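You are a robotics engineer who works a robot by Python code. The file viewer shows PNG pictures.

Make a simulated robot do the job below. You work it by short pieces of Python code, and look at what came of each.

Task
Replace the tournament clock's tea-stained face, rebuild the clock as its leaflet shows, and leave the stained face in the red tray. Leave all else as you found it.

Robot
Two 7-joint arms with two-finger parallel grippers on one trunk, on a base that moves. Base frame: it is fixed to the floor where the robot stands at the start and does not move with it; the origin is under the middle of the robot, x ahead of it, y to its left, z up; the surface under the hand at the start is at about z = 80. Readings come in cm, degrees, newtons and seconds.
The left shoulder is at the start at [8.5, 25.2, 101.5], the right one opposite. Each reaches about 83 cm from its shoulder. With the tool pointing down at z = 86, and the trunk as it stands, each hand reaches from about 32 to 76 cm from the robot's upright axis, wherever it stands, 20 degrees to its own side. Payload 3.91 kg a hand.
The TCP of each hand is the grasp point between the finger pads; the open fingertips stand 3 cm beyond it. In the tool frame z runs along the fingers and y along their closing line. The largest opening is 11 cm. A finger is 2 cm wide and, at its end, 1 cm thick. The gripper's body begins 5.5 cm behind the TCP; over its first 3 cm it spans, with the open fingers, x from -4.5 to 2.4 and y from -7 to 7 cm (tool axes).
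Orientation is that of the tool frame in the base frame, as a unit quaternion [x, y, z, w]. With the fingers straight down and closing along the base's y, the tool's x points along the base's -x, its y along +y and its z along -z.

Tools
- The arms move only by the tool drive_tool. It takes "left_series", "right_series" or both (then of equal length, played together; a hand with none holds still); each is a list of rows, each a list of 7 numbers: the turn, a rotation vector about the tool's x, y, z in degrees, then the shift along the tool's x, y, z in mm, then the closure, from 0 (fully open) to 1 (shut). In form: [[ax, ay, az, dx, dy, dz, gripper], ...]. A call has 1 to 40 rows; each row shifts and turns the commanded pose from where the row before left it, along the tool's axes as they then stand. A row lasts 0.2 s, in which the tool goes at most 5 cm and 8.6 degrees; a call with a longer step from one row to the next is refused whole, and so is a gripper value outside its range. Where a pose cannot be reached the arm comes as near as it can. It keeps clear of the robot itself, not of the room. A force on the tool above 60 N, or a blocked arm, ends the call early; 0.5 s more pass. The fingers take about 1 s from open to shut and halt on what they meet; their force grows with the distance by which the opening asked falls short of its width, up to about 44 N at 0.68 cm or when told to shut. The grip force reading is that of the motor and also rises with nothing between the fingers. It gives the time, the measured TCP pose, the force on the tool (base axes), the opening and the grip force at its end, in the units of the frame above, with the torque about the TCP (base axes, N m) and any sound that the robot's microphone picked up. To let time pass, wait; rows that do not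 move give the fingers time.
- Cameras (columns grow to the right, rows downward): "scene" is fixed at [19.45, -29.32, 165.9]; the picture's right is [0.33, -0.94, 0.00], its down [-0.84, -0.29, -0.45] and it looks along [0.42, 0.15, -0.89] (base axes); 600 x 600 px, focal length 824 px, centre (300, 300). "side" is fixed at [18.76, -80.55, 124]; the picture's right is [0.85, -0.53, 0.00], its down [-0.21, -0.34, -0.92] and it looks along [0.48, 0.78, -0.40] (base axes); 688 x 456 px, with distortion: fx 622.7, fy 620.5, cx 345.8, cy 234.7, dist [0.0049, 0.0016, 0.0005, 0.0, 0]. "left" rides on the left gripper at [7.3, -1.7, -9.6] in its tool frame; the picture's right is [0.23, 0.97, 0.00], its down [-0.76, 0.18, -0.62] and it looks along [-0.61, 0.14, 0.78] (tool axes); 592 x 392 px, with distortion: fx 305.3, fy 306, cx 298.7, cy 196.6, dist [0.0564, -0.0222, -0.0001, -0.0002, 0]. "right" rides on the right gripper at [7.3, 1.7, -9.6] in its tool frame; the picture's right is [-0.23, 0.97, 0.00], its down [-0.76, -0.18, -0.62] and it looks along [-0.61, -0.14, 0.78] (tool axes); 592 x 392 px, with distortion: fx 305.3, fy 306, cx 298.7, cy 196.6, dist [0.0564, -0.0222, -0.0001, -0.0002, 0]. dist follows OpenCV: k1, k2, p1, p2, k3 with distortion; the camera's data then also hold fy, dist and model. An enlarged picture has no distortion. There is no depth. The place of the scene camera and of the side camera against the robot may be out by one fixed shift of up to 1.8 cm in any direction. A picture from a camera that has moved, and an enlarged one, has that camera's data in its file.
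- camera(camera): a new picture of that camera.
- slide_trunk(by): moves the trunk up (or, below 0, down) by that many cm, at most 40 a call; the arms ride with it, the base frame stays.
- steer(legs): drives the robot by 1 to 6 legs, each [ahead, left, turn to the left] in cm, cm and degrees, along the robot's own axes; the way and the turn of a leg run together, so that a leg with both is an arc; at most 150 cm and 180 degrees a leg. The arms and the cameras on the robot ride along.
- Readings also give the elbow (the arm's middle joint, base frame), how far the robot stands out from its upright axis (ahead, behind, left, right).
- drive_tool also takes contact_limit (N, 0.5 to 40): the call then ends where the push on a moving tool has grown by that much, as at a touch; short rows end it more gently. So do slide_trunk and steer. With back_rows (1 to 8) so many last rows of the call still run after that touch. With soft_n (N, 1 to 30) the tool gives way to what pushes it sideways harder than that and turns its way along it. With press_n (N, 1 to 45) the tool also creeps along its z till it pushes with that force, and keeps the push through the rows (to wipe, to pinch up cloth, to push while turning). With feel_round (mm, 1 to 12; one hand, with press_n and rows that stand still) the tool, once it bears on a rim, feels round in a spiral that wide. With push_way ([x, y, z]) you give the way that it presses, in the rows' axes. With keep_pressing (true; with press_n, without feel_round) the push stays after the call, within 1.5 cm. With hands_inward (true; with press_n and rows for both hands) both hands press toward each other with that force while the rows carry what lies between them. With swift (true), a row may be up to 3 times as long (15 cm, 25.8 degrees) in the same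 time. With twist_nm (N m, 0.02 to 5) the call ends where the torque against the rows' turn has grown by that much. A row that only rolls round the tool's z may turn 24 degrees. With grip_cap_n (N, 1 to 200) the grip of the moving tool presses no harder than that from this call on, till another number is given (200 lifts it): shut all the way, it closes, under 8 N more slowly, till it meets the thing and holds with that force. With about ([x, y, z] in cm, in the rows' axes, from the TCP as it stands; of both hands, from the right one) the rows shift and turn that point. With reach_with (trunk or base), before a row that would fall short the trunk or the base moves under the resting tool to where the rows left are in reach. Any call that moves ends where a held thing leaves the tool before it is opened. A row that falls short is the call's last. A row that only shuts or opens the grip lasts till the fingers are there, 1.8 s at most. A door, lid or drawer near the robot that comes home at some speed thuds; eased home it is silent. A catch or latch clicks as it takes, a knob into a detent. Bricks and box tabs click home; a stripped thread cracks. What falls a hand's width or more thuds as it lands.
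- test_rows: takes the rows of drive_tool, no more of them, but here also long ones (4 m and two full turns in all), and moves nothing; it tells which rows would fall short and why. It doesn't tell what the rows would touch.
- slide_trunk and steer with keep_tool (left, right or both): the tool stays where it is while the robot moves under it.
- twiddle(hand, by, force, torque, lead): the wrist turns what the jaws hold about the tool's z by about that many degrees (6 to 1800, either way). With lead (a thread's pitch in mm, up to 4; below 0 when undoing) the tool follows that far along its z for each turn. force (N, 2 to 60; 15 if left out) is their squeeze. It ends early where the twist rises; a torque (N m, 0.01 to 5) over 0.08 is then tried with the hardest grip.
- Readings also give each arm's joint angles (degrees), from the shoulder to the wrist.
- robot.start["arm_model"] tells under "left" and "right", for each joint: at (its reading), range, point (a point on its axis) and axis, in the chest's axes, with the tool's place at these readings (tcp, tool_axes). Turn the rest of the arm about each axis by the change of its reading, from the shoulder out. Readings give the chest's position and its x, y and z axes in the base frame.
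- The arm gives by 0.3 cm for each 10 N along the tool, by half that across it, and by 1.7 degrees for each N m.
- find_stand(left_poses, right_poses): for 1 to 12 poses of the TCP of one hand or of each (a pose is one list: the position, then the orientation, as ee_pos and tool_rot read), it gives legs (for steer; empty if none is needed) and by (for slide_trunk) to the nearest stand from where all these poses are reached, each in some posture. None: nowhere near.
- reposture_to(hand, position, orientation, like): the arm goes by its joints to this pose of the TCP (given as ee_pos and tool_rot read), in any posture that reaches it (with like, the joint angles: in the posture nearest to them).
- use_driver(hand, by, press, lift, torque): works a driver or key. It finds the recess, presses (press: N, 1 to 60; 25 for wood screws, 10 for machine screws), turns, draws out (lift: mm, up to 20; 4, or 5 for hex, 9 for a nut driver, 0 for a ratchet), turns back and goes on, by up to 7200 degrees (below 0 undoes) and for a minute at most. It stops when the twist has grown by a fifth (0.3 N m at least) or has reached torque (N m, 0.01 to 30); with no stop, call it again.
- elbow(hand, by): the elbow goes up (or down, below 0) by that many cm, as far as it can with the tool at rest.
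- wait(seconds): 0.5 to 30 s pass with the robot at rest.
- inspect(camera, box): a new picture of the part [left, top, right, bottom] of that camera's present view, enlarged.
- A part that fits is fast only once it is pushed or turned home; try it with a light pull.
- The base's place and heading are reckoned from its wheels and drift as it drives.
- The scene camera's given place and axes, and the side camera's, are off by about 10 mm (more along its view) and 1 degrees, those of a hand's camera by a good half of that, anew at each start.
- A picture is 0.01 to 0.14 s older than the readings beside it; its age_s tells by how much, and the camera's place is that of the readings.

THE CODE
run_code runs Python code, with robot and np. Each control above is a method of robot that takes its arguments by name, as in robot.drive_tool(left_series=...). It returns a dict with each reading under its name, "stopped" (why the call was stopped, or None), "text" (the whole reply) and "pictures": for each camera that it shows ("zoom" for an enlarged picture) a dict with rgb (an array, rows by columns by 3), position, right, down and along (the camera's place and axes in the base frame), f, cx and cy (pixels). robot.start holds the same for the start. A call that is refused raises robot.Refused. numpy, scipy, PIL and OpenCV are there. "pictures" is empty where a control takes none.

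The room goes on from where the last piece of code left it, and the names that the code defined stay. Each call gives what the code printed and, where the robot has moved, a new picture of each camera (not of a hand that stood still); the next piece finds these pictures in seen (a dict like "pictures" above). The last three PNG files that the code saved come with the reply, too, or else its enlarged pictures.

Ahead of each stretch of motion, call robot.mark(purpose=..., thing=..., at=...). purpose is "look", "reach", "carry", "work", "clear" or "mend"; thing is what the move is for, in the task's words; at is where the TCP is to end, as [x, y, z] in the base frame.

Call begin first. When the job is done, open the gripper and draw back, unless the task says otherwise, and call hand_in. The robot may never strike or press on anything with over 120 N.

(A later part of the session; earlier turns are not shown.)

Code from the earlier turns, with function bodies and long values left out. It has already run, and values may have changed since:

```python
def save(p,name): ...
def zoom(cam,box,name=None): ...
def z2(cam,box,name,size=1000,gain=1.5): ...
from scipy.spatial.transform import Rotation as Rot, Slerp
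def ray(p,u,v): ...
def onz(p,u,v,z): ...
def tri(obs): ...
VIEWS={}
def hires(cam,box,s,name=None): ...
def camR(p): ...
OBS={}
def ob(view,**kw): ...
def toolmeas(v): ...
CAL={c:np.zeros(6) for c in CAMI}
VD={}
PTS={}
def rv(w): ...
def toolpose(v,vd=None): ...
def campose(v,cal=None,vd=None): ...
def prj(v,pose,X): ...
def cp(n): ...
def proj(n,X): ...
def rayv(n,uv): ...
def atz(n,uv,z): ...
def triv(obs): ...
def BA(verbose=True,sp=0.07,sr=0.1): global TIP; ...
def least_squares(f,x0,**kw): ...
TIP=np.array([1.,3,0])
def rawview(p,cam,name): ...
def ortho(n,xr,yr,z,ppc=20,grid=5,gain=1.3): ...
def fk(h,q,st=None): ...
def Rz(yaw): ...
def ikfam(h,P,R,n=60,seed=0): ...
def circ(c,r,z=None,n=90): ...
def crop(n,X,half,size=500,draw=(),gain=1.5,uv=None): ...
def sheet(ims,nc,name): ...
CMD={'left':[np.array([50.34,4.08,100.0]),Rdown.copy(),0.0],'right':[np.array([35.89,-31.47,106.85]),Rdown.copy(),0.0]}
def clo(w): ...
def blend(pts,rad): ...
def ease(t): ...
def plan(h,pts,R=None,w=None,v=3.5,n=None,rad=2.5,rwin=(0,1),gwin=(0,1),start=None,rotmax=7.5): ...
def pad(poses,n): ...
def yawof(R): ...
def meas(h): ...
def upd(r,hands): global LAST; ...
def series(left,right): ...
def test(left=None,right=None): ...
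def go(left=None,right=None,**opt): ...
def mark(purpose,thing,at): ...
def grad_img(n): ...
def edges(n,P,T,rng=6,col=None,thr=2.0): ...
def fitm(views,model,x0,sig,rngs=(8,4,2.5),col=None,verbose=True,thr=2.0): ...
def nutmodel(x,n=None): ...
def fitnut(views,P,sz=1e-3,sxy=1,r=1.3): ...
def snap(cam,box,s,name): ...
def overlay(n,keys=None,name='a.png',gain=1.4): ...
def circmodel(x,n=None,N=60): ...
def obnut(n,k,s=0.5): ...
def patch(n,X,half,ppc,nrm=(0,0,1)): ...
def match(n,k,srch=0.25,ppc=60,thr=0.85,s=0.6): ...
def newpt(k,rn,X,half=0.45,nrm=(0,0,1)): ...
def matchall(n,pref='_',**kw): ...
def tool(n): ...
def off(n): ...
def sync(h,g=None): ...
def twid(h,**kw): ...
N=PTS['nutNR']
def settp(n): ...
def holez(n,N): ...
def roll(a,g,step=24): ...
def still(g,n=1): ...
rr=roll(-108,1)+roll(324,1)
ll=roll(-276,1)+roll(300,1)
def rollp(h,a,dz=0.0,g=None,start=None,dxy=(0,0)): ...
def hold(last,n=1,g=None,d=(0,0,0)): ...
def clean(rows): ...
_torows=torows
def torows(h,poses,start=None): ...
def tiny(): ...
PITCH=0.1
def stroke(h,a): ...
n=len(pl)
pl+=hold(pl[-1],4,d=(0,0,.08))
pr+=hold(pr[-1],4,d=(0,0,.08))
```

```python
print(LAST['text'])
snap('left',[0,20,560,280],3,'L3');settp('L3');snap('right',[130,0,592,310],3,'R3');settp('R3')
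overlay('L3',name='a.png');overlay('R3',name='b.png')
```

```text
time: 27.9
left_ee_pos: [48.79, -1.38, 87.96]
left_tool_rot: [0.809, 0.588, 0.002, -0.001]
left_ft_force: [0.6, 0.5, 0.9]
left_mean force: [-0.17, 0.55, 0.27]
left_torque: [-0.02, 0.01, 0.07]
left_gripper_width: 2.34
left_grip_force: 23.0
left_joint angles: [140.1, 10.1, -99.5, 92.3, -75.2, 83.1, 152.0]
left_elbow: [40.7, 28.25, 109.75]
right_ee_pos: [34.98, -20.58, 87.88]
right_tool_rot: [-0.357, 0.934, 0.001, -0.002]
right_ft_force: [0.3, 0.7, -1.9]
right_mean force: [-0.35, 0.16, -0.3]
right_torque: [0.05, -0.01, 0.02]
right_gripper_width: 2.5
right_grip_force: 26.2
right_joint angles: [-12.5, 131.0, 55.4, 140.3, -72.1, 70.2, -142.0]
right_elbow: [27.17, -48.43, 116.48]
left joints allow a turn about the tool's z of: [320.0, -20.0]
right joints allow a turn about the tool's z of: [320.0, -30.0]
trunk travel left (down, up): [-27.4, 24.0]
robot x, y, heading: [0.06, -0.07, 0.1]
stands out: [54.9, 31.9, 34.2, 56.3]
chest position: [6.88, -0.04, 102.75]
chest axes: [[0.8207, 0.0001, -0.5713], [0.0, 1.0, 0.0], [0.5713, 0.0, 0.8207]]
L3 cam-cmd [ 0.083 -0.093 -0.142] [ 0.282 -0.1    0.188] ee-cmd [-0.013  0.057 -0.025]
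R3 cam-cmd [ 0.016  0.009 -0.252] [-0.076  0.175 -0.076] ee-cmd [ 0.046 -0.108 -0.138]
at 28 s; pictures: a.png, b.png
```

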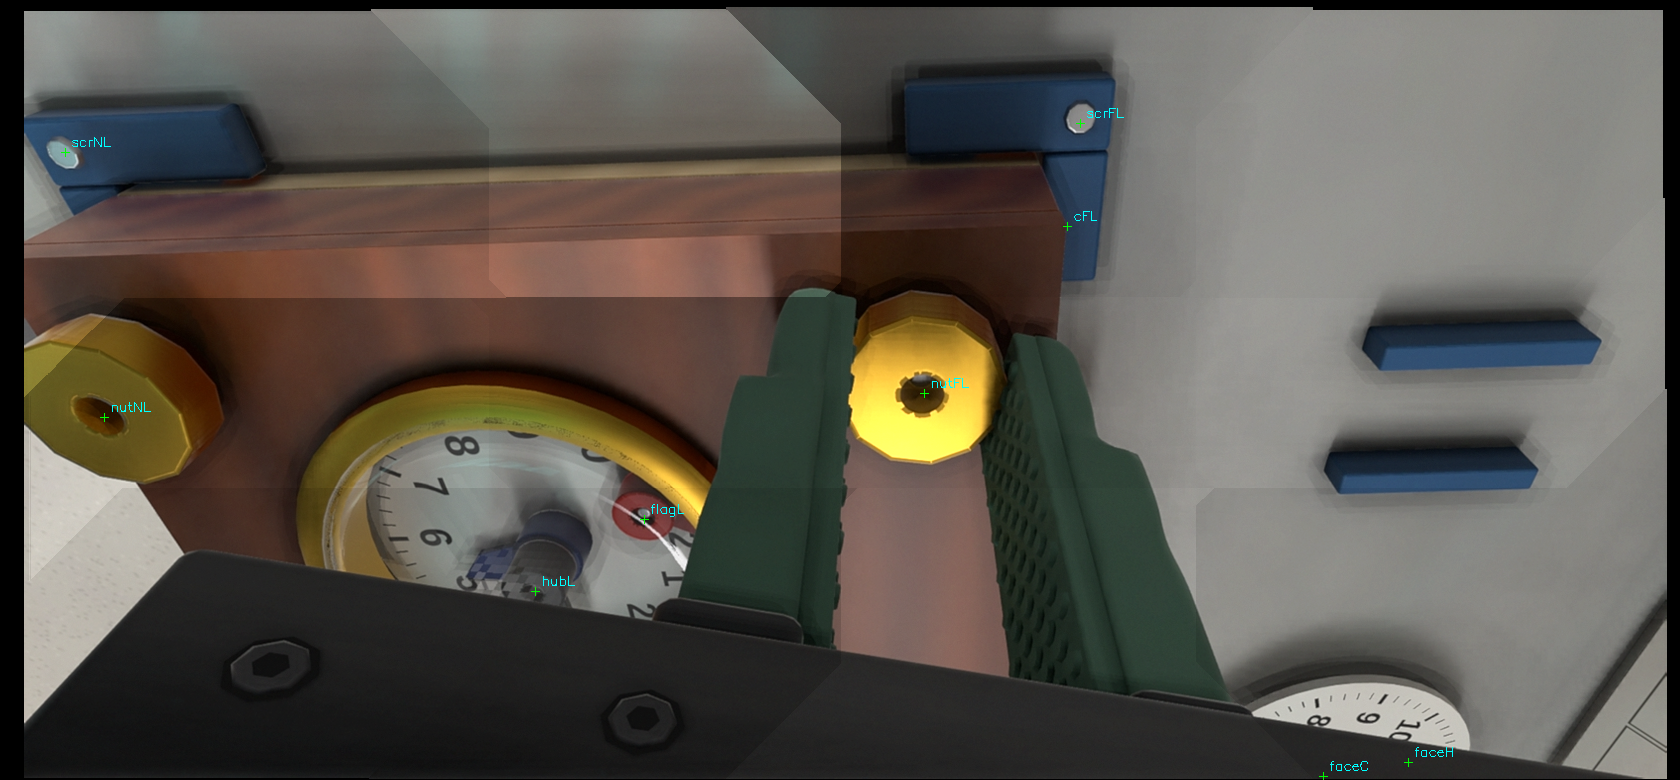

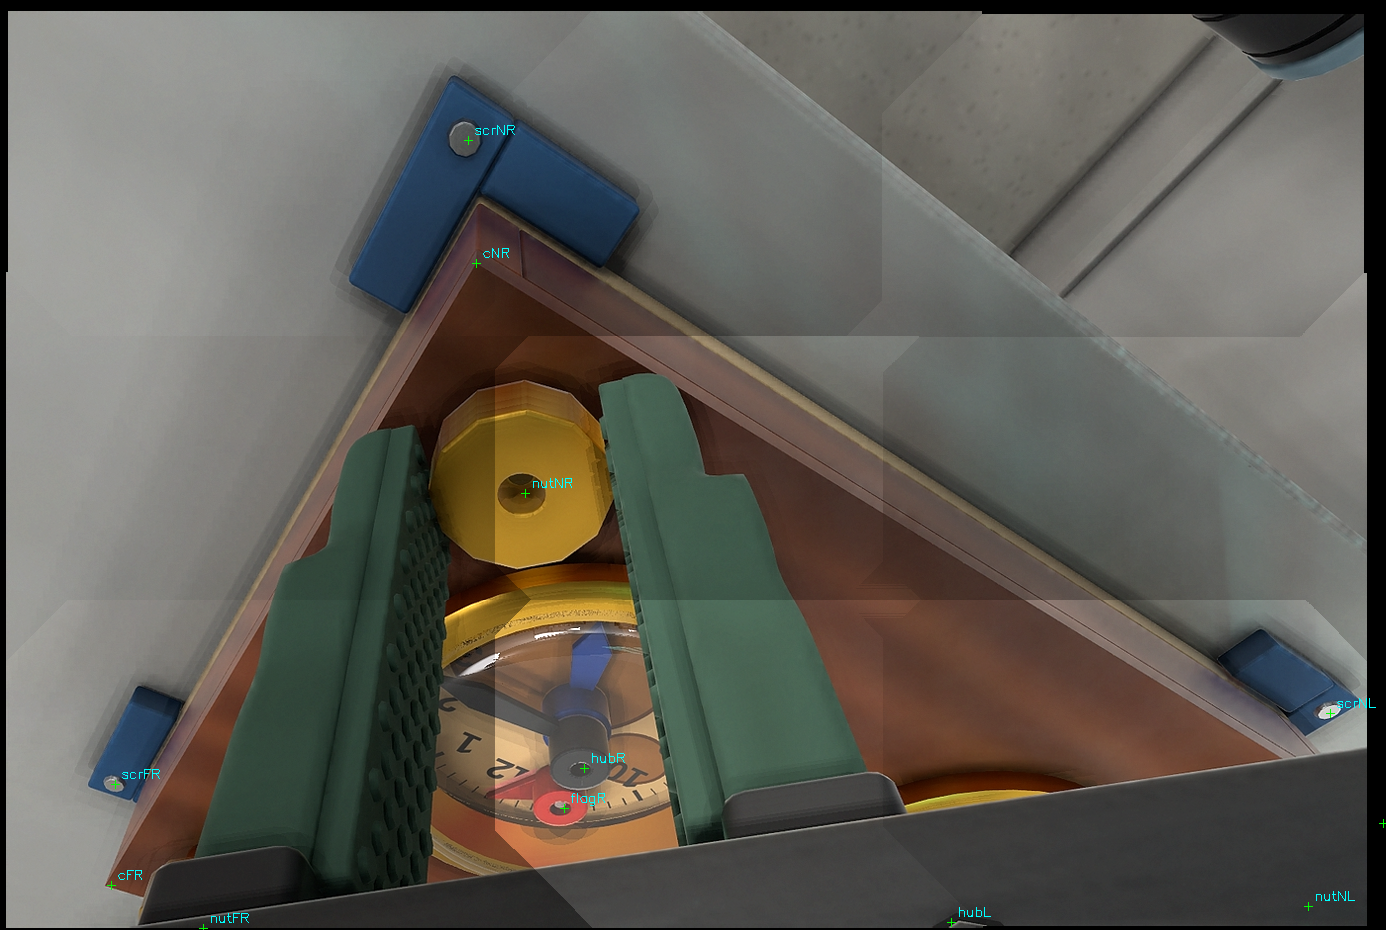

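```python
def obcirc(n,k,r,uv=None,s=0.6,rngs=(5,3,2)):
    P=PTS[k] if uv is None else atz(n,uv,PTS[k][2])
    x=fitm([n],circmodel,[*P,r],[.3,.3,1e-3,.03],rngs=rngs,verbose=False);OBS[(n,k)]=(proj(n,x[:3]),s);return x
for n,k,uv in [('L3','scrNL',(63,153)),('L3','scrFL',(1080,118)),('R3','scrNR',(464,139)),('R3','scrFR',(113,784)),('R3','scrNL',(1328,711))]: print(n,k,obcirc(n,k,.25,uv))
ob('L3',cFL=(1065,222,2),flagL=(643,516,1.5));obnut('L3','nutNL',1.0);matchall('L3','_f',thr=.8)
ob('R3',cFR=(105,886,1.5),cNR=(474,263,2),hubR=(580,769),flagR=(560,808));matchall('R3','_d',thr=.8)
BA(verbose=True,sp=0.06,sr=0.08)
for n,k in(('R3','nutNR'),('L3','nutFL')):
    x=fitm([n],circmodel,[*PTS[k],.33],[1e-3,1e-3,1,.02],rngs=(6,3,2));print(n,'rise',x[2]-PTS[k][2],'off',off(n),'tool-nut',tool(n)[0]-x[:3])
_upd=upd
def upd(r,hands):
    _upd(r,hands)
    for h in hands:
        if h+'_mean force' in r: print('  mean',h,r[h+'_mean force'])
tiny()
```

```text
L3 scrNL [33.605  2.054 80.755  0.242]
L3 scrFL [51.914  1.057 80.755  0.245]
R3 scrNR [ 32.291 -22.916  80.756   0.246]
R3 scrFR [ 50.575 -23.934  80.755   0.25 ]
R3 scrNL [33.676  2.029 80.755  0.246]
 nut ['L3'] [36.011 -0.663 85.656 11.76   1.296] c 0.61
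L3 matched 1 ['_f9']
R3 matched 2 ['_d1', '_d10']
D0 rms 0.57 {}
L0 rms 0.15 {}
L0 tips [[-0.8, 0.7], [-1.2, 0.9], [-0.4, -0.5], [1.5, 0.8]]
L1 rms 0.38 {}
L1 tips [[2.8, -0.5], [-1.8, -0.6], [-1.5, -0.9]]
L2 rms 0.00 {}
L3 rms 0.41 {}
R0 rms 0.36 {}
R0 tips [[-2.2, 0.1], [0.0, -0.6], [0.3, -0.2], [-0.7, -0.7]]
R1 rms 0.33 {}
R1 tips [[0.5, -1.2], [1.8, -0.3], [-0.6, 2.1]]
R2 rms 0.94 {}
R3 rms 0.64 {}
S0 rms 0.29 {}
scene [-1.626  0.581 -0.346 -0.237 -0.231 -0.13 ] +- [0.179 0.191 0.17  0.129 0.127 0.083]
side [-1.915 -1.263  0.99   0.772 -0.619 -0.222] +- [0.122 0.132 0.123 0.062 0.085 0.06 ]
left [-0.435 -0.304 -0.333 -0.193 -0.03   0.212] +- [0.037 0.029 0.056 0.115 0.1   0.079]
right [-0.56  -0.452  0.935  0.249  0.414  0.244] +- [0.03  0.023 0.051 0.088 0.08  0.069]
L0 [-0.058 -0.01  -0.014  0.007 -0.001  0.031]
L1 [ 0.019  0.03   0.016  0.011  0.003 -0.001]
L2 [ 0.005  0.004  0.003  0.    -0.    -0.   ]
L3 [ 0.028 -0.05  -0.008 -0.004 -0.002 -0.042]
R0 [ 0.005 -0.014  0.042  0.023 -0.018  0.033]
R1 [ 0.001  0.014 -0.001 -0.027 -0.035 -0.02 ]
R2 [ 0.016 -0.021 -0.022  0.038  0.014 -0.013]
R3 [-0.01   0.048 -0.018 -0.035 -0.006  0.01 ]
tip [0.979 2.999 0.063]
barH [ 55.554 -31.155  81.556] +- [0.07 0.06 0.09]
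cFL [51.229  0.362 83.941] +- [0.04 0.03 0.06]
cFR [ 49.901 -23.168  83.944] +- [0.05 0.04 0.06]
cNL [34.344  1.26  83.942] +- [0.06 0.12 0.06]
cNR [ 32.987 -22.298  83.941] +- [0.04 0.04 0.06]
faBL [ 67.252 -30.927  82.001] +- [0.08 0.06 0.09]
faBR [ 66.626 -38.239  82.021] +- [0.09 0.07 0.09]
faL [ 68.026 -32.744  83.687] +- [0.08 0.06 0.08]
faR [ 67.703 -36.616  83.666] +- [0.09 0.07 0.08]
faTL [ 69.611 -31.135  86.134] +- [0.09 0.06 0.08]
faTR [ 69.002 -38.44   86.118] +- [0.09 0.07 0.08]
faceC [ 59.717 -17.916  81.261] +- [0.05 0.04 0.07]
faceH [ 62.072 -17.467  81.262] +- [0.06 0.04 0.07]
flagL [43.207 -4.753 83.809] +- [0.04 0.03 0.06]
flagR [ 42.626 -15.137  83.808] +- [0.03 0.03 0.06]
frBL [69.213 -0.606 81.145] +- [0.08 0.06 0.09]
hubL [41.013 -5.633 84.717] +- [0.06 0.11 0.07]
hubR [ 40.431 -16.042  84.717] +- [0.03 0.03 0.06]
nutFL [48.853 -1.397 85.629] +- [0.03 0.03 0.06]
nutFR [ 47.759 -21.163  85.63 ] +- [0.04 0.03 0.06]
nutNL [36.058 -0.714 85.633] +- [0.04 0.04 0.06]
nutNR [ 34.998 -20.465  85.633] +- [0.03 0.03 0.06]
scrFL [51.938  0.989 80.739] +- [0.04 0.03 0.06]
scrFR [ 50.566 -23.881  80.738] +- [0.05 0.04 0.06]
scrNL [33.649  1.999 80.741] +- [0.04 0.04 0.06]
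scrNR [ 32.29  -22.872  80.739] +- [0.03 0.04 0.06]
 fit ['R3'] [ 34.998 -20.465  85.69    0.334] n 60 med 0.53
R3 rise 0.05735588041126505 off [ 0.012 -0.006 -0.086] tool-nut [-0.051 -0.013  2.241]
 fit ['L3'] [48.853 -1.397 85.743  0.349] n 58 med 0.67
L3 rise 0.11410326227313305 off [ 0.022 -0.022 -0.02 ] tool-nut [-0.028 -0.062  2.222]
at 28 s; pictures: a.png
```

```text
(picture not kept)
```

```python
def restroke(h,back,a,dz0=0.0,pull=0.0,wopen=3.5,dxy=(0,0)):
    ps=hold(CMD[h],1,g=clo(wopen))
    ps+=rollp(h,back,dz=dz0,start=ps[-1],dxy=dxy)
    ps+=hold(ps[-1],1,g=1.0)
    ps+=rollp(h,a,dz=PITCH*a/360,start=ps[-1])
    if pull: ps+=hold(ps[-1],1,d=(0,0,pull/2));ps+=hold(ps[-1],5,d=(0,0,pull/2))
    return ps
pl=restroke('left',-300,300,dz0=-.08,pull=.25,dxy=(.02,.02));pr=restroke('right',-300,300,dz0=-.06,pull=.25,dxy=(.04,0))
print(len(pl));r=test(pl,pr)
if 'every row' in r['text']: r=go(pl,pr,grip_cap_n=30)
```

```text
36
every row is in reach
t 36.6 stopped: None
  | left joints allow a turn about the tool's z of: [320.0, -20.0]
  | right joints allow a turn about the tool's z of: [320.0, -30.0]
  left pos [48.89 -1.46 88.03] d [ 0.07 -0.04 -0.21] yaw -108.4 drot [-0.16  0.03 -0.19] F [0.6, 0.7, -5.2] T [0.0, 0.02, 0.03] w 2.46 gf 28.2 elbow [40.68, 28.41, 110.07] q [140.1, 10.2, -99.3, 92.2, -75.1, 83.1, 151.7]
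  right pos [ 34.93 -20.43  88.16] d [-0.04  0.04 -0.13] yaw 41.7 drot [-0.11 -0.04 -0.11] F [-1.1, -1.0, -4.9] T [-0.02, 0.01, 0.02] w 2.33 gf 26.2 elbow [27.94, -50.15, 112.09] q [-24.7, 126.8, 69.5, 140.3, -75.1, 79.4, -139.2]
  out [55.0, 31.8, 34.2, 57.3] chest [6.9, -0.05, 102.76] base [0.06, -0.07, 0.1]
  mean left [0.34, 0.5, -5.18]
  mean right [-0.81, -0.6, -4.83]
at 37 s; pictures: scene, side
```

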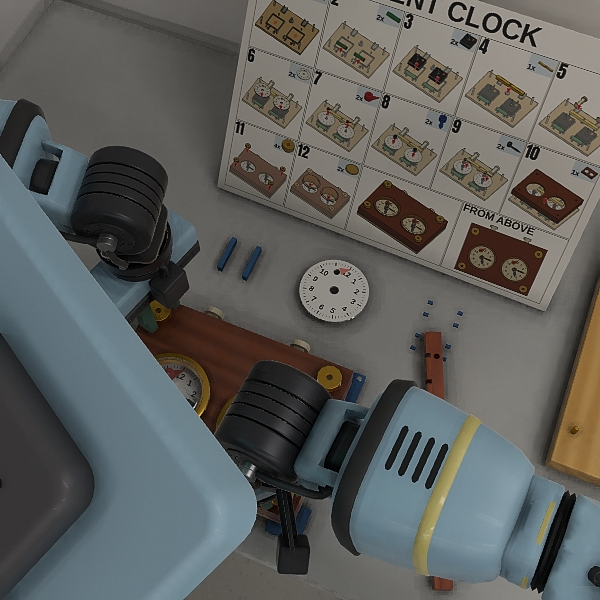

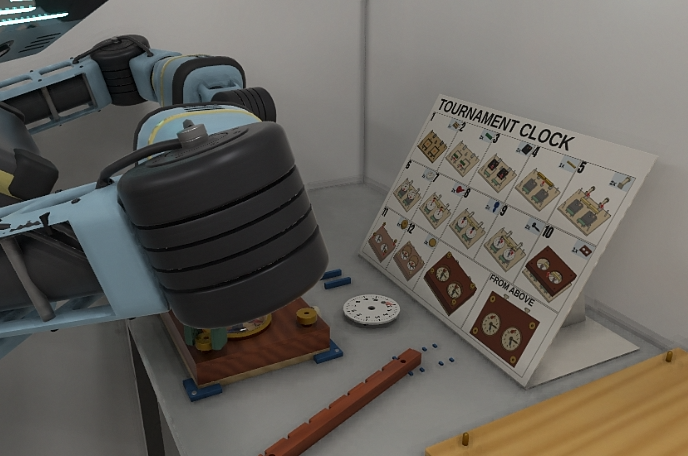

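```python
def restroke(h,back,a,relax=0.0,pull=0.0,wopen=3.5,dxy=(0,0)):
    ps=hold(CMD[h],1,d=(0,0,-relax)) if relax else []
    ps+=hold(ps[-1] if ps else CMD[h],1,g=clo(wopen))
    ps+=rollp(h,back,start=ps[-1],dxy=dxy)
    ps+=hold(ps[-1],1,g=1.0)
    ps+=rollp(h,a,dz=PITCH*a/360,start=ps[-1])
    if pull: ps+=hold(ps[-1],5,d=(0,0,pull))
    return ps
pl=restroke('left',-300,300,relax=.25,pull=.2);pr=restroke('right',-300,300,relax=.25,pull=.2)
r=go(pl,pr,grip_cap_n=30)
```

```text
t 45.1 stopped: None
  | left joints allow a turn about the tool's z of: [320.0, -20.0]
  | right joints allow a turn about the tool's z of: [320.0, -30.0]
  left pos [48.88 -1.44 88.07] d [ 0.06 -0.02 -0.2 ] yaw -108.2 drot [ 0.13 -0.19 -0.03] F [-0.7, 0.4, -5.3] T [0.03, 0.0, 0.07] w 2.41 gf 26.8 elbow [40.81, 28.23, 110.2] q [140.9, 10.1, -99.4, 92.3, -74.7, 83.2, 151.7]
  right pos [ 35.14 -20.42  88.2 ] d [ 0.17  0.05 -0.12] yaw 41.7 drot [ 0.04 -0.11 -0.07] F [0.6, 0.8, -4.9] T [-0.05, -0.01, 0.04] w 2.48 gf 29.0 elbow [28.12, -50.21, 111.45] q [-25.2, 126.6, 71.1, 140.2, -74.6, 80.4, -139.3]
  out [55.0, 31.9, 34.2, 57.4] chest [6.96, 0.04, 102.51] base [0.06, -0.07, 0.1]
  mean left [0.39, -0.4, -4.94]
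  mean right [0.22, 0.35, -5.14]
at 45 s; pictures: scene, side
```

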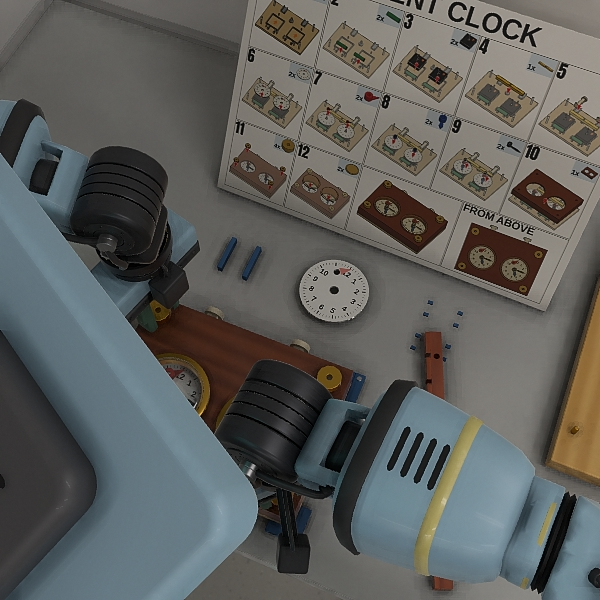

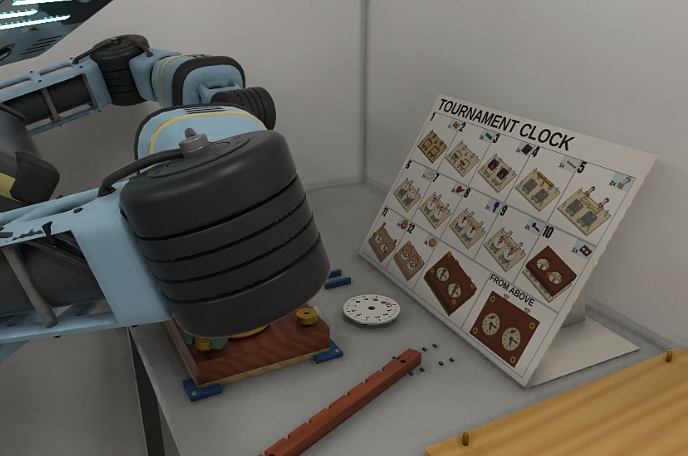

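```python
snap('side',[170,290,350,400],5,'D4');snap('right',[220,20,390,220],4,'R4');settp('R4')
c=PTS['cNR']
sheet([crop('D0',c+[1,0,-1],130),crop('D4',c+[1,0,-1],130*1.25),crop('R4',PTS['nutNR'],260,draw=[circ(PTS['nutNR'],.33,n=20)]),
       crop('D0',PTS['cFR']+[-2,0,-1],130),crop('D4',PTS['cFR']+[-2,0,-1],130*1.25),crop('R3',PTS['nutNR'],260*.75,draw=[circ(PTS['nutNR'],.33,n=20)])],3,'a.png')
print(fitnut(['D4'],PTS['nutFR'],sz=1,sxy=1e-3))
```

```text
R4 cam-cmd [ 0.158  0.003 -0.305] [ 0.001 -0.079 -0.069] ee-cmd [ 0.166  0.052 -0.124]
 nut ['D4'] [ 47.759 -21.163  85.619   9.52    1.317] c 0.50
[ 47.759 -21.163  85.619   9.52    1.317]
at 45 s; pictures: a.png
```

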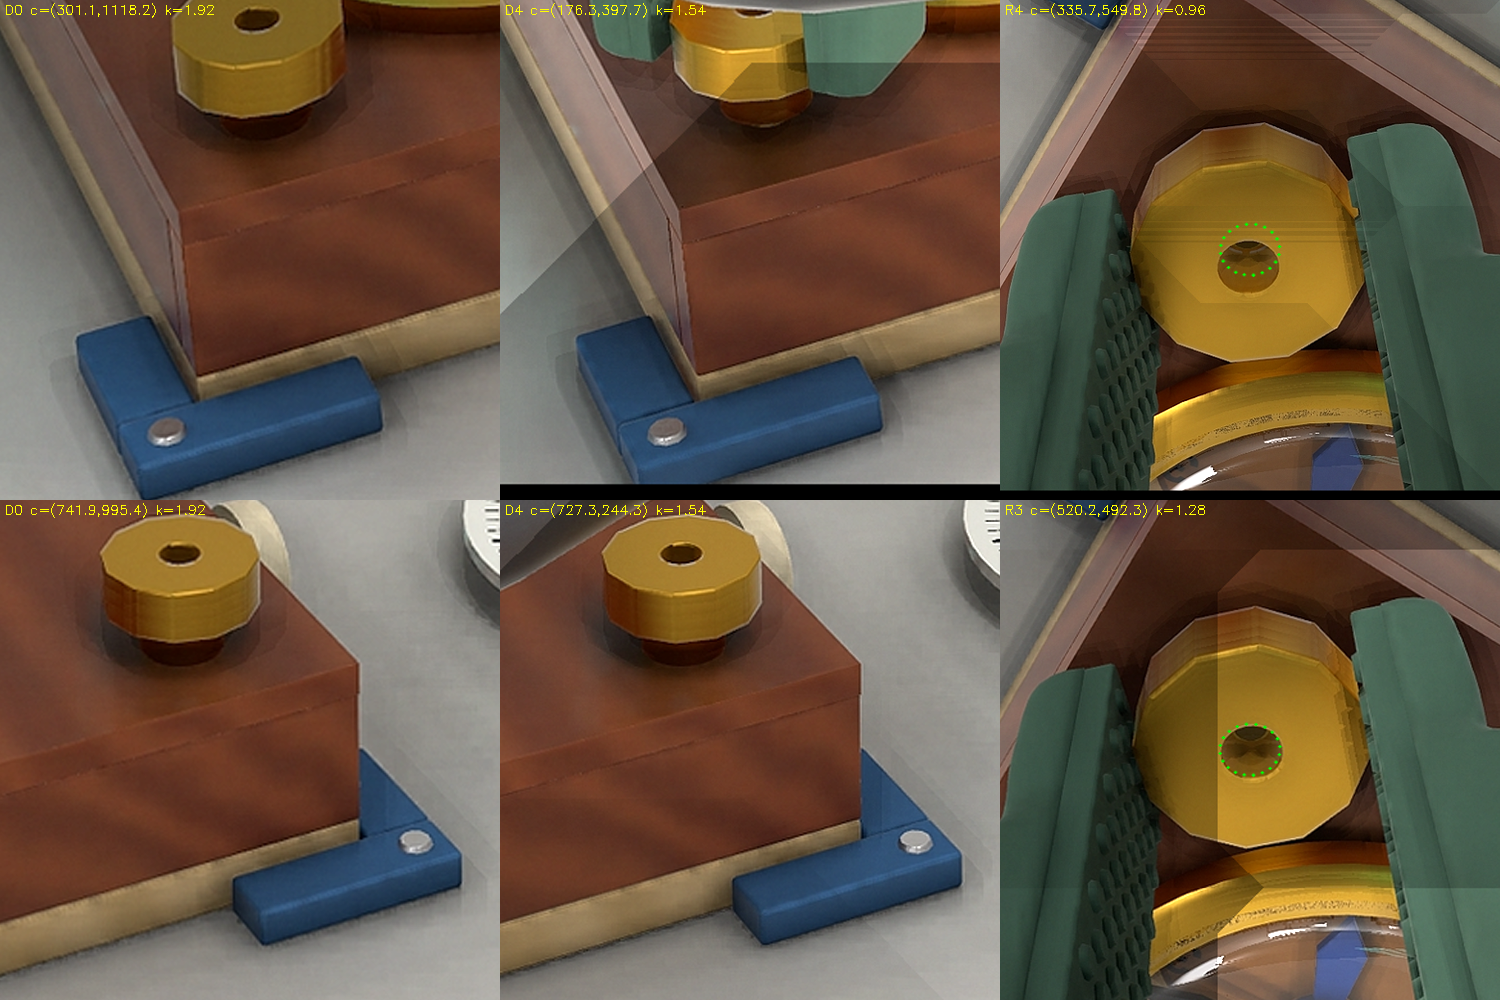

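```python
tot=870
for i in range(3):
    pl=restroke('left',-300,300,relax=.2,pull=.2);pr=restroke('right',-300,300,relax=.2,pull=.2)
    r=go(pl,pr,grip_cap_n=30);tot+=300;print('total',tot)
    if r['stopped'] or r['left_mean force'][2]>-2 or r['right_mean force'][2]>-2: break
```

```text
t 53.4 stopped: None
  | left joints allow a turn about the tool's z of: [320.0, -20.0]
  | right joints allow a turn about the tool's z of: [320.0, -30.0]
  left pos [48.9  -1.47 88.22] d [ 0.08 -0.05 -0.13] yaw -108.1 drot [ 0.07 -0.09  0.06] F [0.3, 1.4, -4.9] T [0.03, 0.04, 0.0] w 2.32 gf 26.7 elbow [40.76, 28.12, 109.98] q [140.0, 10.3, -98.4, 92.2, -75.4, 84.1, 151.8]
  right pos [ 35.13 -20.46  88.25] d [ 0.16  0.01 -0.16] yaw 41.8 drot [0.07 0.15 0.04] F [-0.3, -0.7, -5.2] T [0.0, 0.03, -0.02] w 2.49 gf 27.8 elbow [28.19, -50.29, 111.28] q [-25.1, 126.5, 70.9, 140.1, -74.5, 80.3, -139.5]
  out [55.0, 31.9, 34.3, 57.4] chest [6.87, 0.11, 102.56] base [0.06, -0.07, 0.1]
  mean left [0.5, 1.86, -4.29]
  mean right [-0.75, -0.51, -4.87]
total 1170
t 61.7 stopped: None
  | left joints allow a turn about the tool's z of: [320.0, -20.0]
  | right joints allow a turn about the tool's z of: [320.0, -30.0]
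  left pos [48.76 -1.46 88.42] d [-0.06 -0.04 -0.02] yaw -108.2 drot [ 0.16 -0.03 -0.03] F [1.0, -0.9, 0.1] T [0.0, -0.02, -0.01] w 2.47 gf 28.8 elbow [40.67, 28.48, 109.98] q [139.9, 10.2, -98.4, 92.1, -75.4, 84.2, 151.7]
  right pos [ 35.11 -20.5   88.44] d [ 0.14 -0.03 -0.05] yaw 41.8 drot [0.13 0.3  0.04] F [-0.2, 2.4, 0.0] T [0.11, -0.02, -0.01] w 2.32 gf 28.4 elbow [28.0, -50.31, 111.4] q [-26.3, 126.3, 71.8, 139.8, -74.4, 80.9, -139.6]
  out [54.9, 31.9, 34.2, 57.4] chest [6.79, 0.04, 102.79] base [0.06, -0.07, 0.1]
  mean left [0.3, 0.15, -0.42]
  mean right [0.13, 1.4, -0.95]
total 1470
at 62 s; pictures: scene, left, side
```

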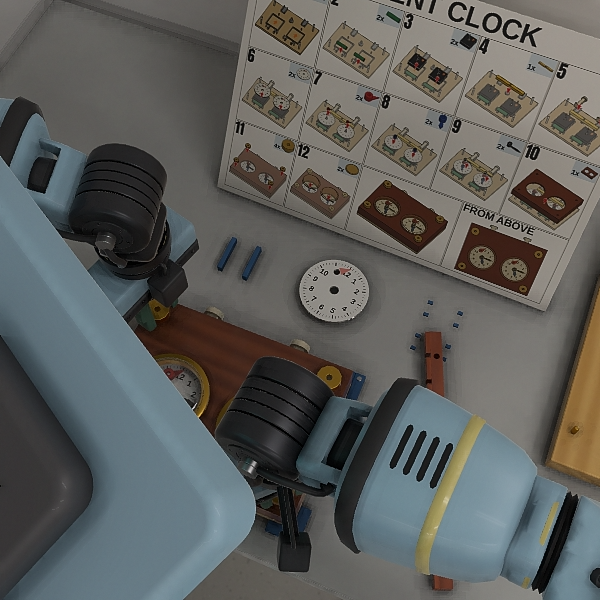

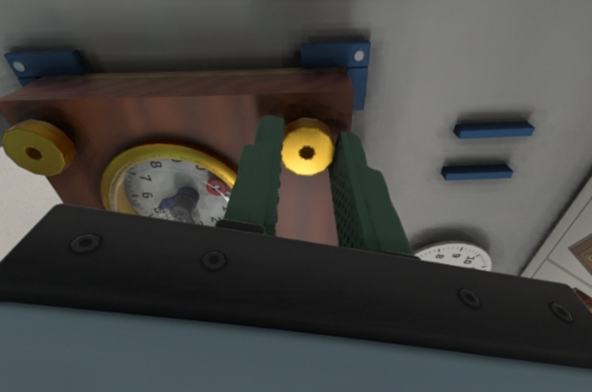

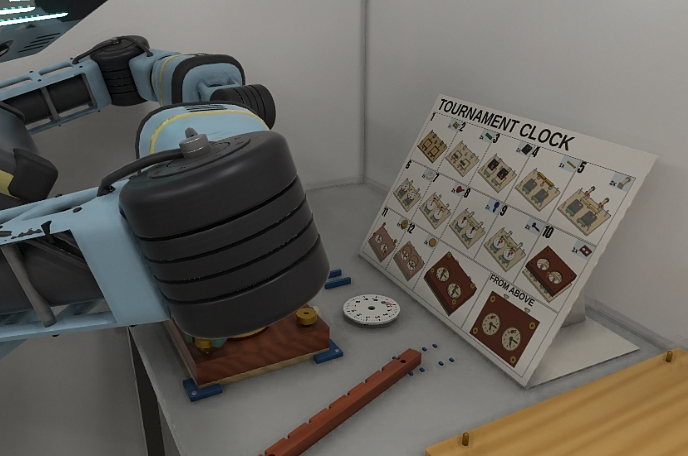

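```python
for nm,uv in dict(h2=(437,197),e0=(408,47),e0b=(344,99),e1=(876,805),e1b=(833,827),notchside=(468,157)).items(): print(nm,atz('R0',uv,81.56))
ZT=80.1
PLACE={'NR':np.array([36.8,-30.3]),'FL':np.array([61,0.]),'NL':np.array([55.8,-.5]),'FR':np.array([53.6,-26.3])}
mark('carry','brass nuts to the table',[*PLACE['NR'],84.0])
pl=plan('left',[CMD['left'][0]+[0,0,.9]],n=3);pr=plan('right',[CMD['right'][0]+[0,0,.9]],n=3)
r=go(pl,pr,contact_limit=5)
if not r['stopped']:
    pl=plan('left',[CMD['left'][0]+[0,0,1.5],[*PLACE['FL'],90.5],[*PLACE['FL'],84.5]],n=11,rad=[1.2,4])
    pr=plan('right',[CMD['right'][0]+[0,0,1.5],[*PLACE['NR'],90.5],[*PLACE['NR'],84.5]],n=11,rad=[1.2,3.5])
    r=test(pl,pr)
    if 'every row' in r['text']: r=go(pl,pr)
```

```text
h2 [ 35.175 -37.563  81.56 ]
e0 [ 31.885 -37.099  81.56 ]
e0b [ 32.563 -39.014  81.56 ]
e1 [ 57.831 -29.162  81.56 ]
e1b [ 58.496 -30.819  81.56 ]
notchside [ 34.475 -36.487  81.56 ]
t 63.4 stopped: None
  | left joints allow a turn about the tool's z of: [320.0, -20.0]
  | right joints allow a turn about the tool's z of: [320.0, -30.0]
  left pos [48.84 -1.35 89.25] d [ 0.02  0.07 -0.09] yaw -108.2 drot [ 0.16 -0.03 -0.03] F [0.1, 0.8, -1.0] T [0.02, 0.05, -0.02] w 2.47 gf 29.1 elbow [40.74, 28.23, 110.14] q [140.6, 10.3, -97.8, 91.9, -74.7, 85.0, 151.6]
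  right pos [ 34.96 -20.4   89.22] d [-0.01  0.07 -0.17] yaw 41.7 drot [ 0.09  0.4  -0.11] F [-0.3, 0.1, -1.2] T [-0.02, -0.02, -0.04] w 2.32 gf 28.8 elbow [27.81, -50.29, 111.93] q [-25.1, 126.5, 72.4, 139.5, -72.8, 81.6, -139.7]
  out [54.9, 31.9, 34.2, 57.3] chest [6.79, 0.02, 102.79] base [0.06, -0.07, 0.1]
every row is in reach
t 66.1 stopped: None
  | left joints allow a turn about the tool's z of: [300.0, -40.0]
  | right joints allow a turn about the tool's z of: [330.0, -10.0]
  left pos [61.04 -0.11 84.6 ] d [ 0.04 -0.11  0.1 ] yaw -108.2 drot [ 0.16 -0.03 -0.03] F [0.5, 0.0, -0.6] T [-0.03, -0.04, -0.03] w 2.47 gf 28.3 elbow [41.72, 23.95, 105.42] q [132.8, 2.7, -100.2, 60.5, -78.5, 85.6, 128.3]
  right pos [ 36.8  -30.3   84.51] d [0.   0.   0.01] yaw 41.7 drot [ 0.09  0.4  -0.11] F [-0.7, 0.3, -1.1] T [0.0, 0.02, 0.01] w 2.32 gf 29.1 elbow [20.48, -56.21, 106.35] q [-27.0, 107.6, 63.6, 137.4, -83.7, 84.5, -158.9]
  out [67.1, 31.9, 31.3, 63.1] chest [6.81, 0.04, 102.51] base [0.06, -0.07, 0.1]
at 66 s; pictures: scene, right, left, side
```

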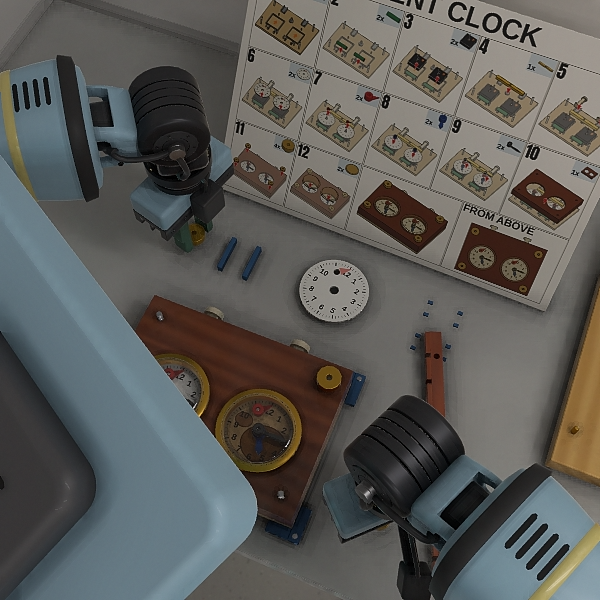

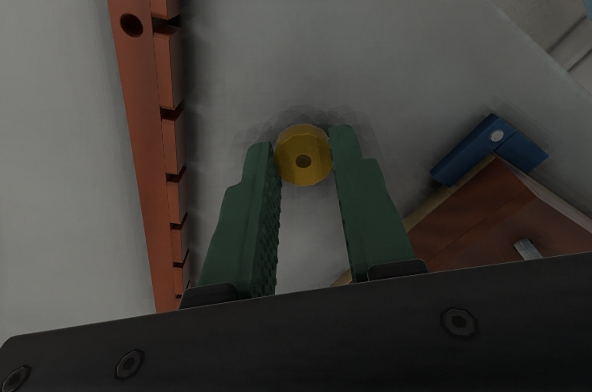

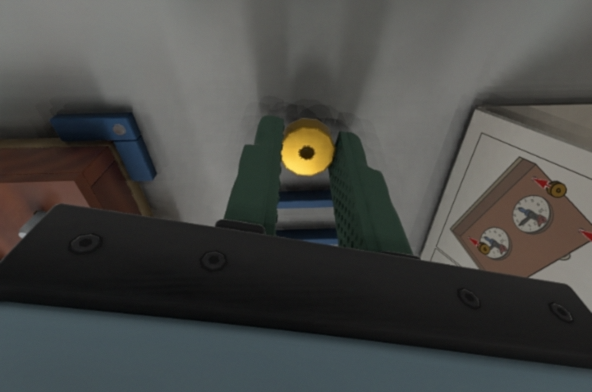

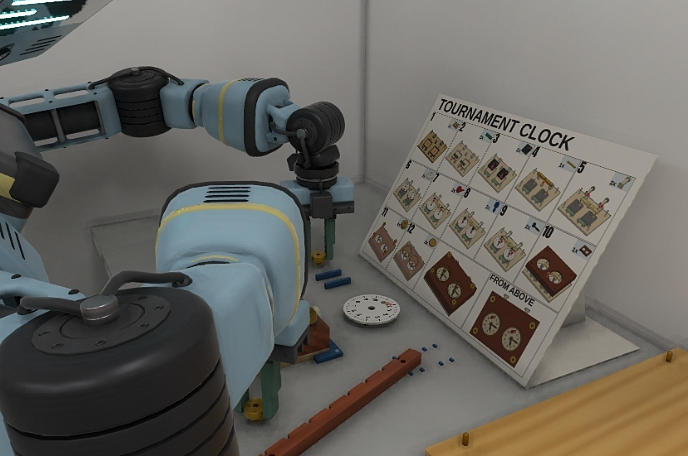

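```python
snap('scene',[120,280,380,550],5,'S5')
pl=plan('left',[[*PLACE['FL'],83.9]],n=3);pr=plan('right',[[*PLACE['NR'],83.9]],n=3)
r=go(pl+hold(pl[-1],3),pr+hold(pr[-1],3))
sheet([crop('S5',PTS[k]-[0,0,1.2],60,draw=[circ(PTS[k],.35,83.94,24),circ(PTS[k],.25,85.0,20)]) for k in('nutNR','nutFL')],2,'a.png')
```

```text
t 67.4 stopped: None
  | left joints allow a turn about the tool's z of: [300.0, -40.0]
  | right joints allow a turn about the tool's z of: [330.0, -10.0]
  left pos [60.98 -0.12 83.99] d [-0.02 -0.12  0.09] yaw -108.2 drot [ 0.16 -0.03 -0.03] F [0.0, -0.1, -0.9] T [-0.01, -0.03, 0.04] w 2.47 gf 29.1 elbow [41.31, 23.75, 105.35] q [132.3, 2.7, -100.4, 60.5, -78.8, 85.1, 128.3]
  right pos [ 36.8  -30.25  83.86] d [ 0.    0.05 -0.04] yaw 41.7 drot [ 0.03  0.25 -0.11] F [-0.4, -2.1, 2.8] T [-0.01, -0.01, 0.01] w 2.32 gf 28.9 elbow [20.62, -56.07, 106.16] q [-27.4, 107.7, 63.1, 137.4, -84.6, 83.9, -158.8]
  out [67.1, 31.9, 31.3, 63.1] chest [6.8, 0.04, 102.51] base [0.06, -0.07, 0.1]
  mean left [0.16, -0.03, -0.04]
  mean right [-0.46, -0.47, 2.7]
at 67 s; pictures: scene, right, left, side, a.png
```

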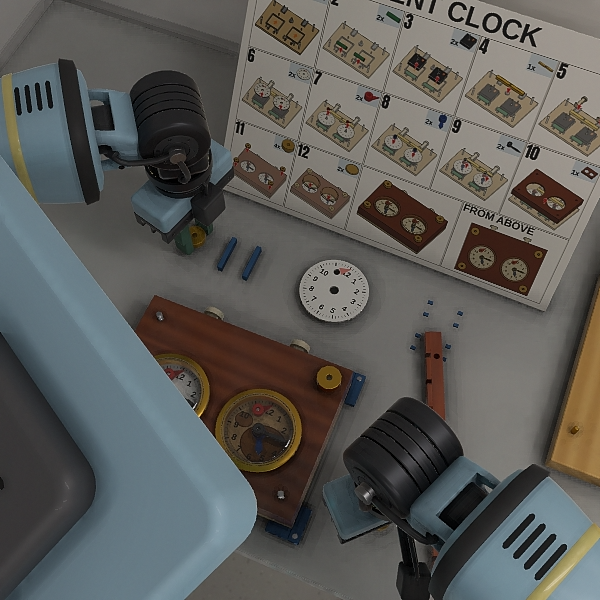

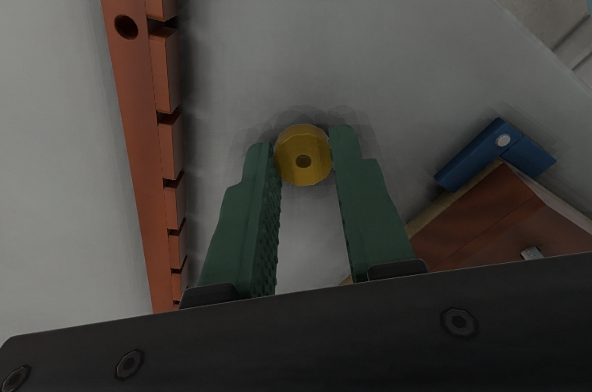

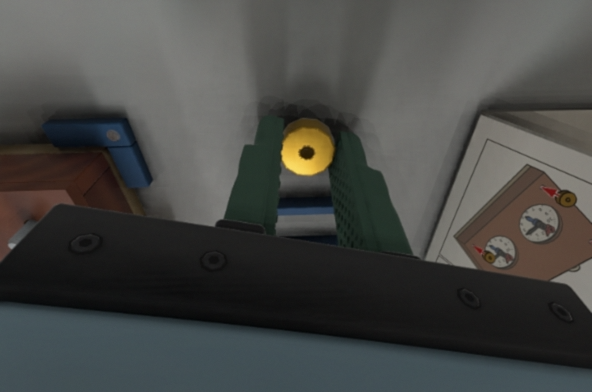

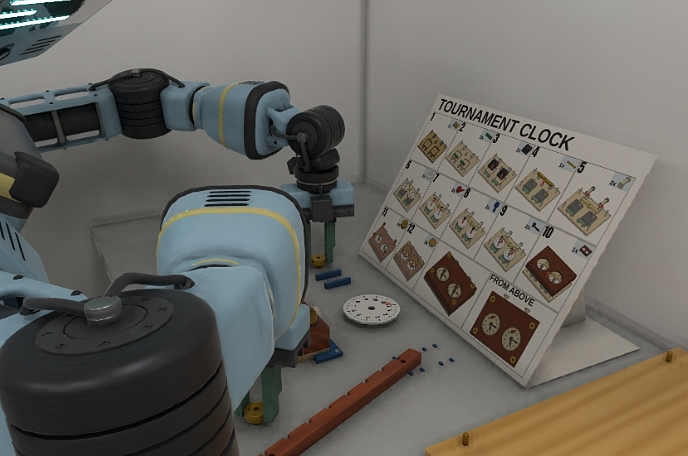

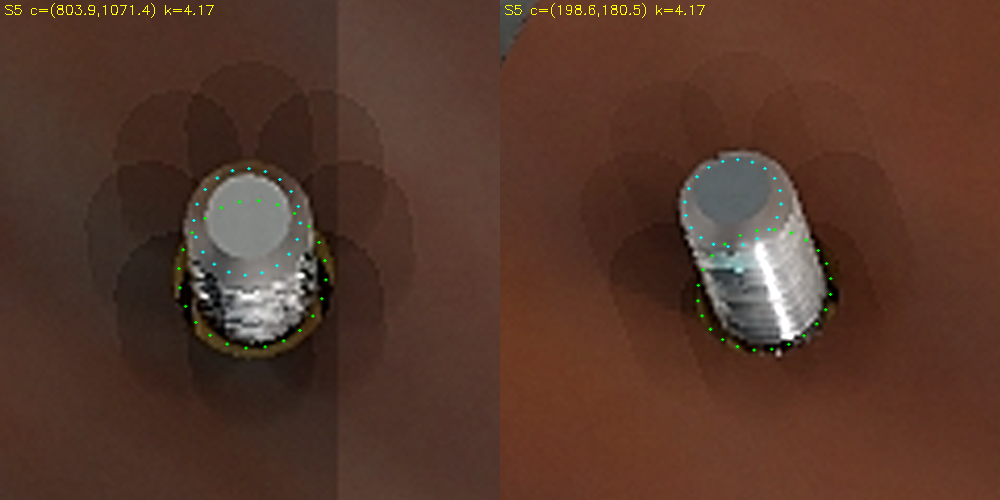

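```python
def plant(h,pts,turn,rwin=(0,1),w=None,gwin=(0,1),n=None,rad=2.5,start=None,v=3.5,rmax=8.4):
    """like plan, with a yaw of 'turn' degrees spread evenly in time over rows rwin"""
    p0,R0,g0=start or CMD[h]
    ps=plan(h,pts,w=w,gwin=gwin,n=n,rad=rad,start=start,v=v);n=len(ps)
    while True:
        i0,i1=int(round(rwin[0]*n)),int(round(rwin[1]*n));m=i1-i0
        wt=np.ones(m);
        if m>3: wt[0]=wt[-1]=.5
        if abs(turn)/wt.sum()<=rmax: break
        n+=1;ps=plan(h,pts,w=w,gwin=gwin,n=n,rad=rad,start=start)
    a=np.zeros(n);a[i0:i1]=wt/wt.sum()*turn;a=np.cumsum(a)
    return [(p,rv([0,0,x])@R0,g) for (p,_,g),x in zip(ps,a)]
def opened(h,w): return hold(CMD[h],1,g=clo(w))
NUTZ=87.85
ol,orr=opened('left',3.6),opened('right',3.6)
A=PTS['nutNL'][:2]+[-.03,.02];B=PTS['nutFR'][:2]+[-.04,0]
pl=ol+plant('left',[[*PLACE['FL'],90.8],[*A,90.8],[*A,NUTZ]],-180,rwin=(.1,.97),n=26,rad=[3,1.6],start=ol[-1])
pr=orr+plant('right',[[*PLACE['NR'],90.8],[*B,90.8],[*B,NUTZ]],-180,rwin=(.1,.97),n=26,rad=[2.5,1.6],start=orr[-1])
print(len(pl),len(pr));r=test(pl,pr)
for p in pl[:7]+pr[:12]: print(p[0],round(yawof(p[1])))
if 'every row' in r['text']:
    mark('reach','far right and near left brass nuts',[*B,NUTZ]);r=go(pl,pr)
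```

```text
28 28
every row is in reach
[61.   0.  83.9] -108
[61.     0.    84.033] -108
[61.     0.    84.418] -108
[61.     0.    85.035] -108
[61.     0.    85.864] -112
[61.     0.    86.884] -120
[60.99  -0.    88.076] -129
[ 36.8 -30.3  83.9] 42
[ 36.8  -30.3   83.99] 42
[ 36.8   -30.3    84.253] 42
[ 36.8   -30.3    84.673] 42
[ 36.8   -30.3    85.237] 38
[ 36.8   -30.3    85.933] 30
[ 36.8   -30.3    86.744] 21
[ 36.8   -30.3    87.659] 13
[ 36.812 -30.29   88.663] 5
[ 37.021 -30.115  89.701] -3
[ 37.624 -29.61   90.501] -11
[ 38.502 -28.876  90.79 ] -20
t 73.7 stopped: None
  | left joints allow a turn about the tool's z of: [170.0, -190.0]
  | right joints allow a turn about the tool's z of: [160.0, -190.0]
  left pos [35.99 -0.63 87.77] d [-0.04  0.06 -0.08] yaw 71.6 drot [-0.05 -0.32 -0.19] F [0.1, -0.2, 0.2] T [-0.01, 0.05, 0.03] w 3.55 gf 0.0 elbow [41.46, 29.62, 105.81] q [132.6, 12.9, -87.1, 118.1, -81.6, 90.6, -2.8]
  right pos [ 47.85 -21.15  87.62] d [ 0.13  0.01 -0.23] yaw -138.1 drot [0.24 0.34 0.14] F [-0.4, 0.7, -1.1] T [-0.01, -0.01, 0.03] w 3.62 gf 0.0 elbow [31.23, -45.94, 114.22] q [-23.0, 136.7, 59.2, 114.1, -71.2, 74.5, 20.0]
  out [57.0, 31.9, 35.8, 53.7] chest [6.81, -0.02, 102.71] base [0.06, -0.07, 0.1]
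at 74 s; pictures: scene, right, left, side
```

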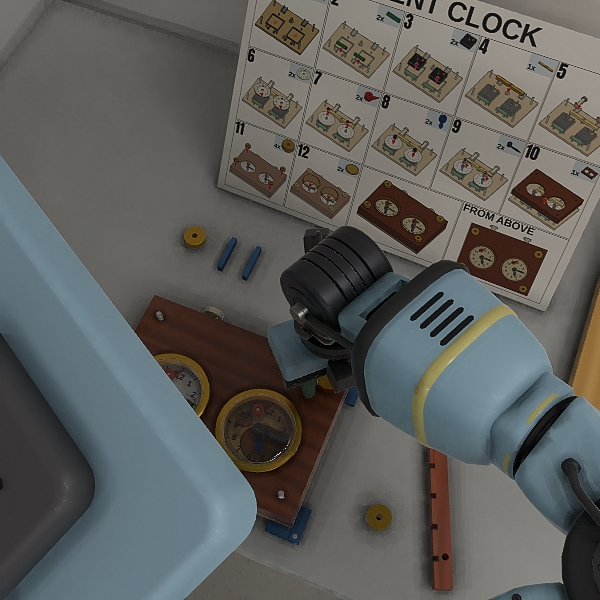

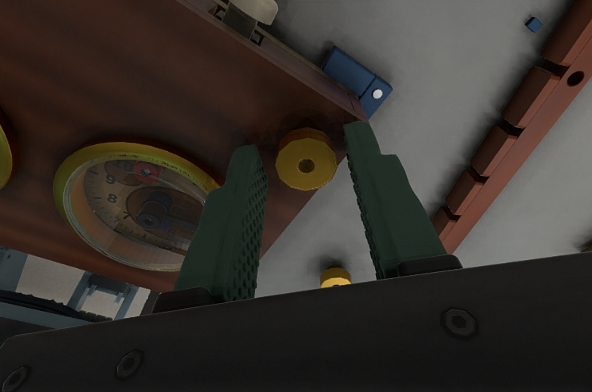

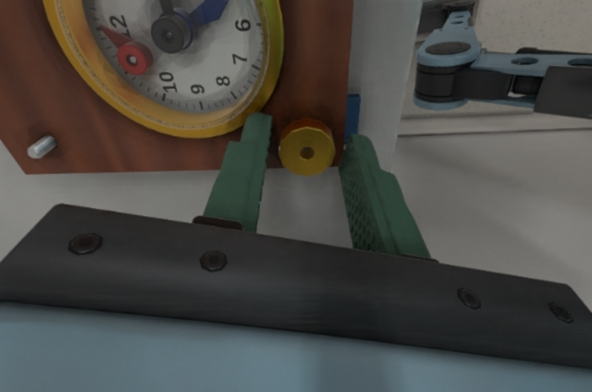

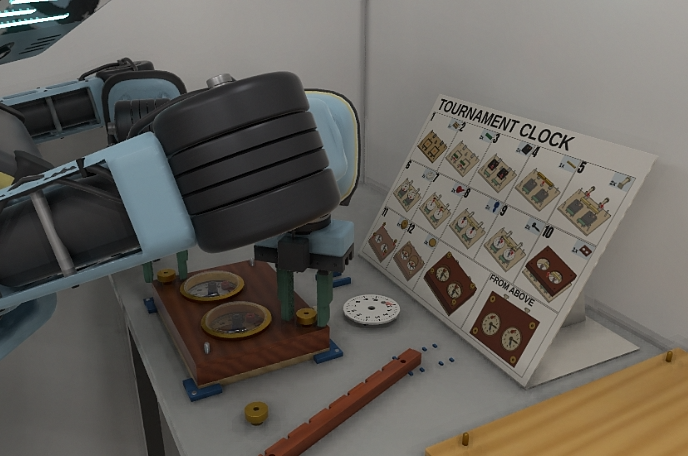

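```python
snap('left',[10,0,592,200],3,'L6');settp('L6');snap('right',[40,0,592,300],3,'R6');settp('R6')
obnut('L6','nutNL');obnut('R6','nutFR')
print(obcirc('R6','scrFR',.25),obcirc('R6','barH',.33))
overlay('L6',name='a.png');overlay('R6',name='b.png')
```

```text
L6 cam-cmd [ 0.148  0.015 -0.048] [-0.017 -0.347 -0.105] ee-cmd [-0.038  0.064 -0.08 ]
R6 cam-cmd [-0.103  0.039 -0.108] [0.177 0.461 0.138] ee-cmd [ 0.131  0.013 -0.23 ]
 nut ['L6'] [36.042 -0.624 85.633 11.872  1.299] c 0.38
 nut ['R6'] [ 47.785 -21.264  85.63   12.031   1.308] c 0.10
[ 50.619 -23.964  80.738   0.233] [ 55.651 -31.244  81.556   0.343]
at 74 s; pictures: a.png, b.png
```

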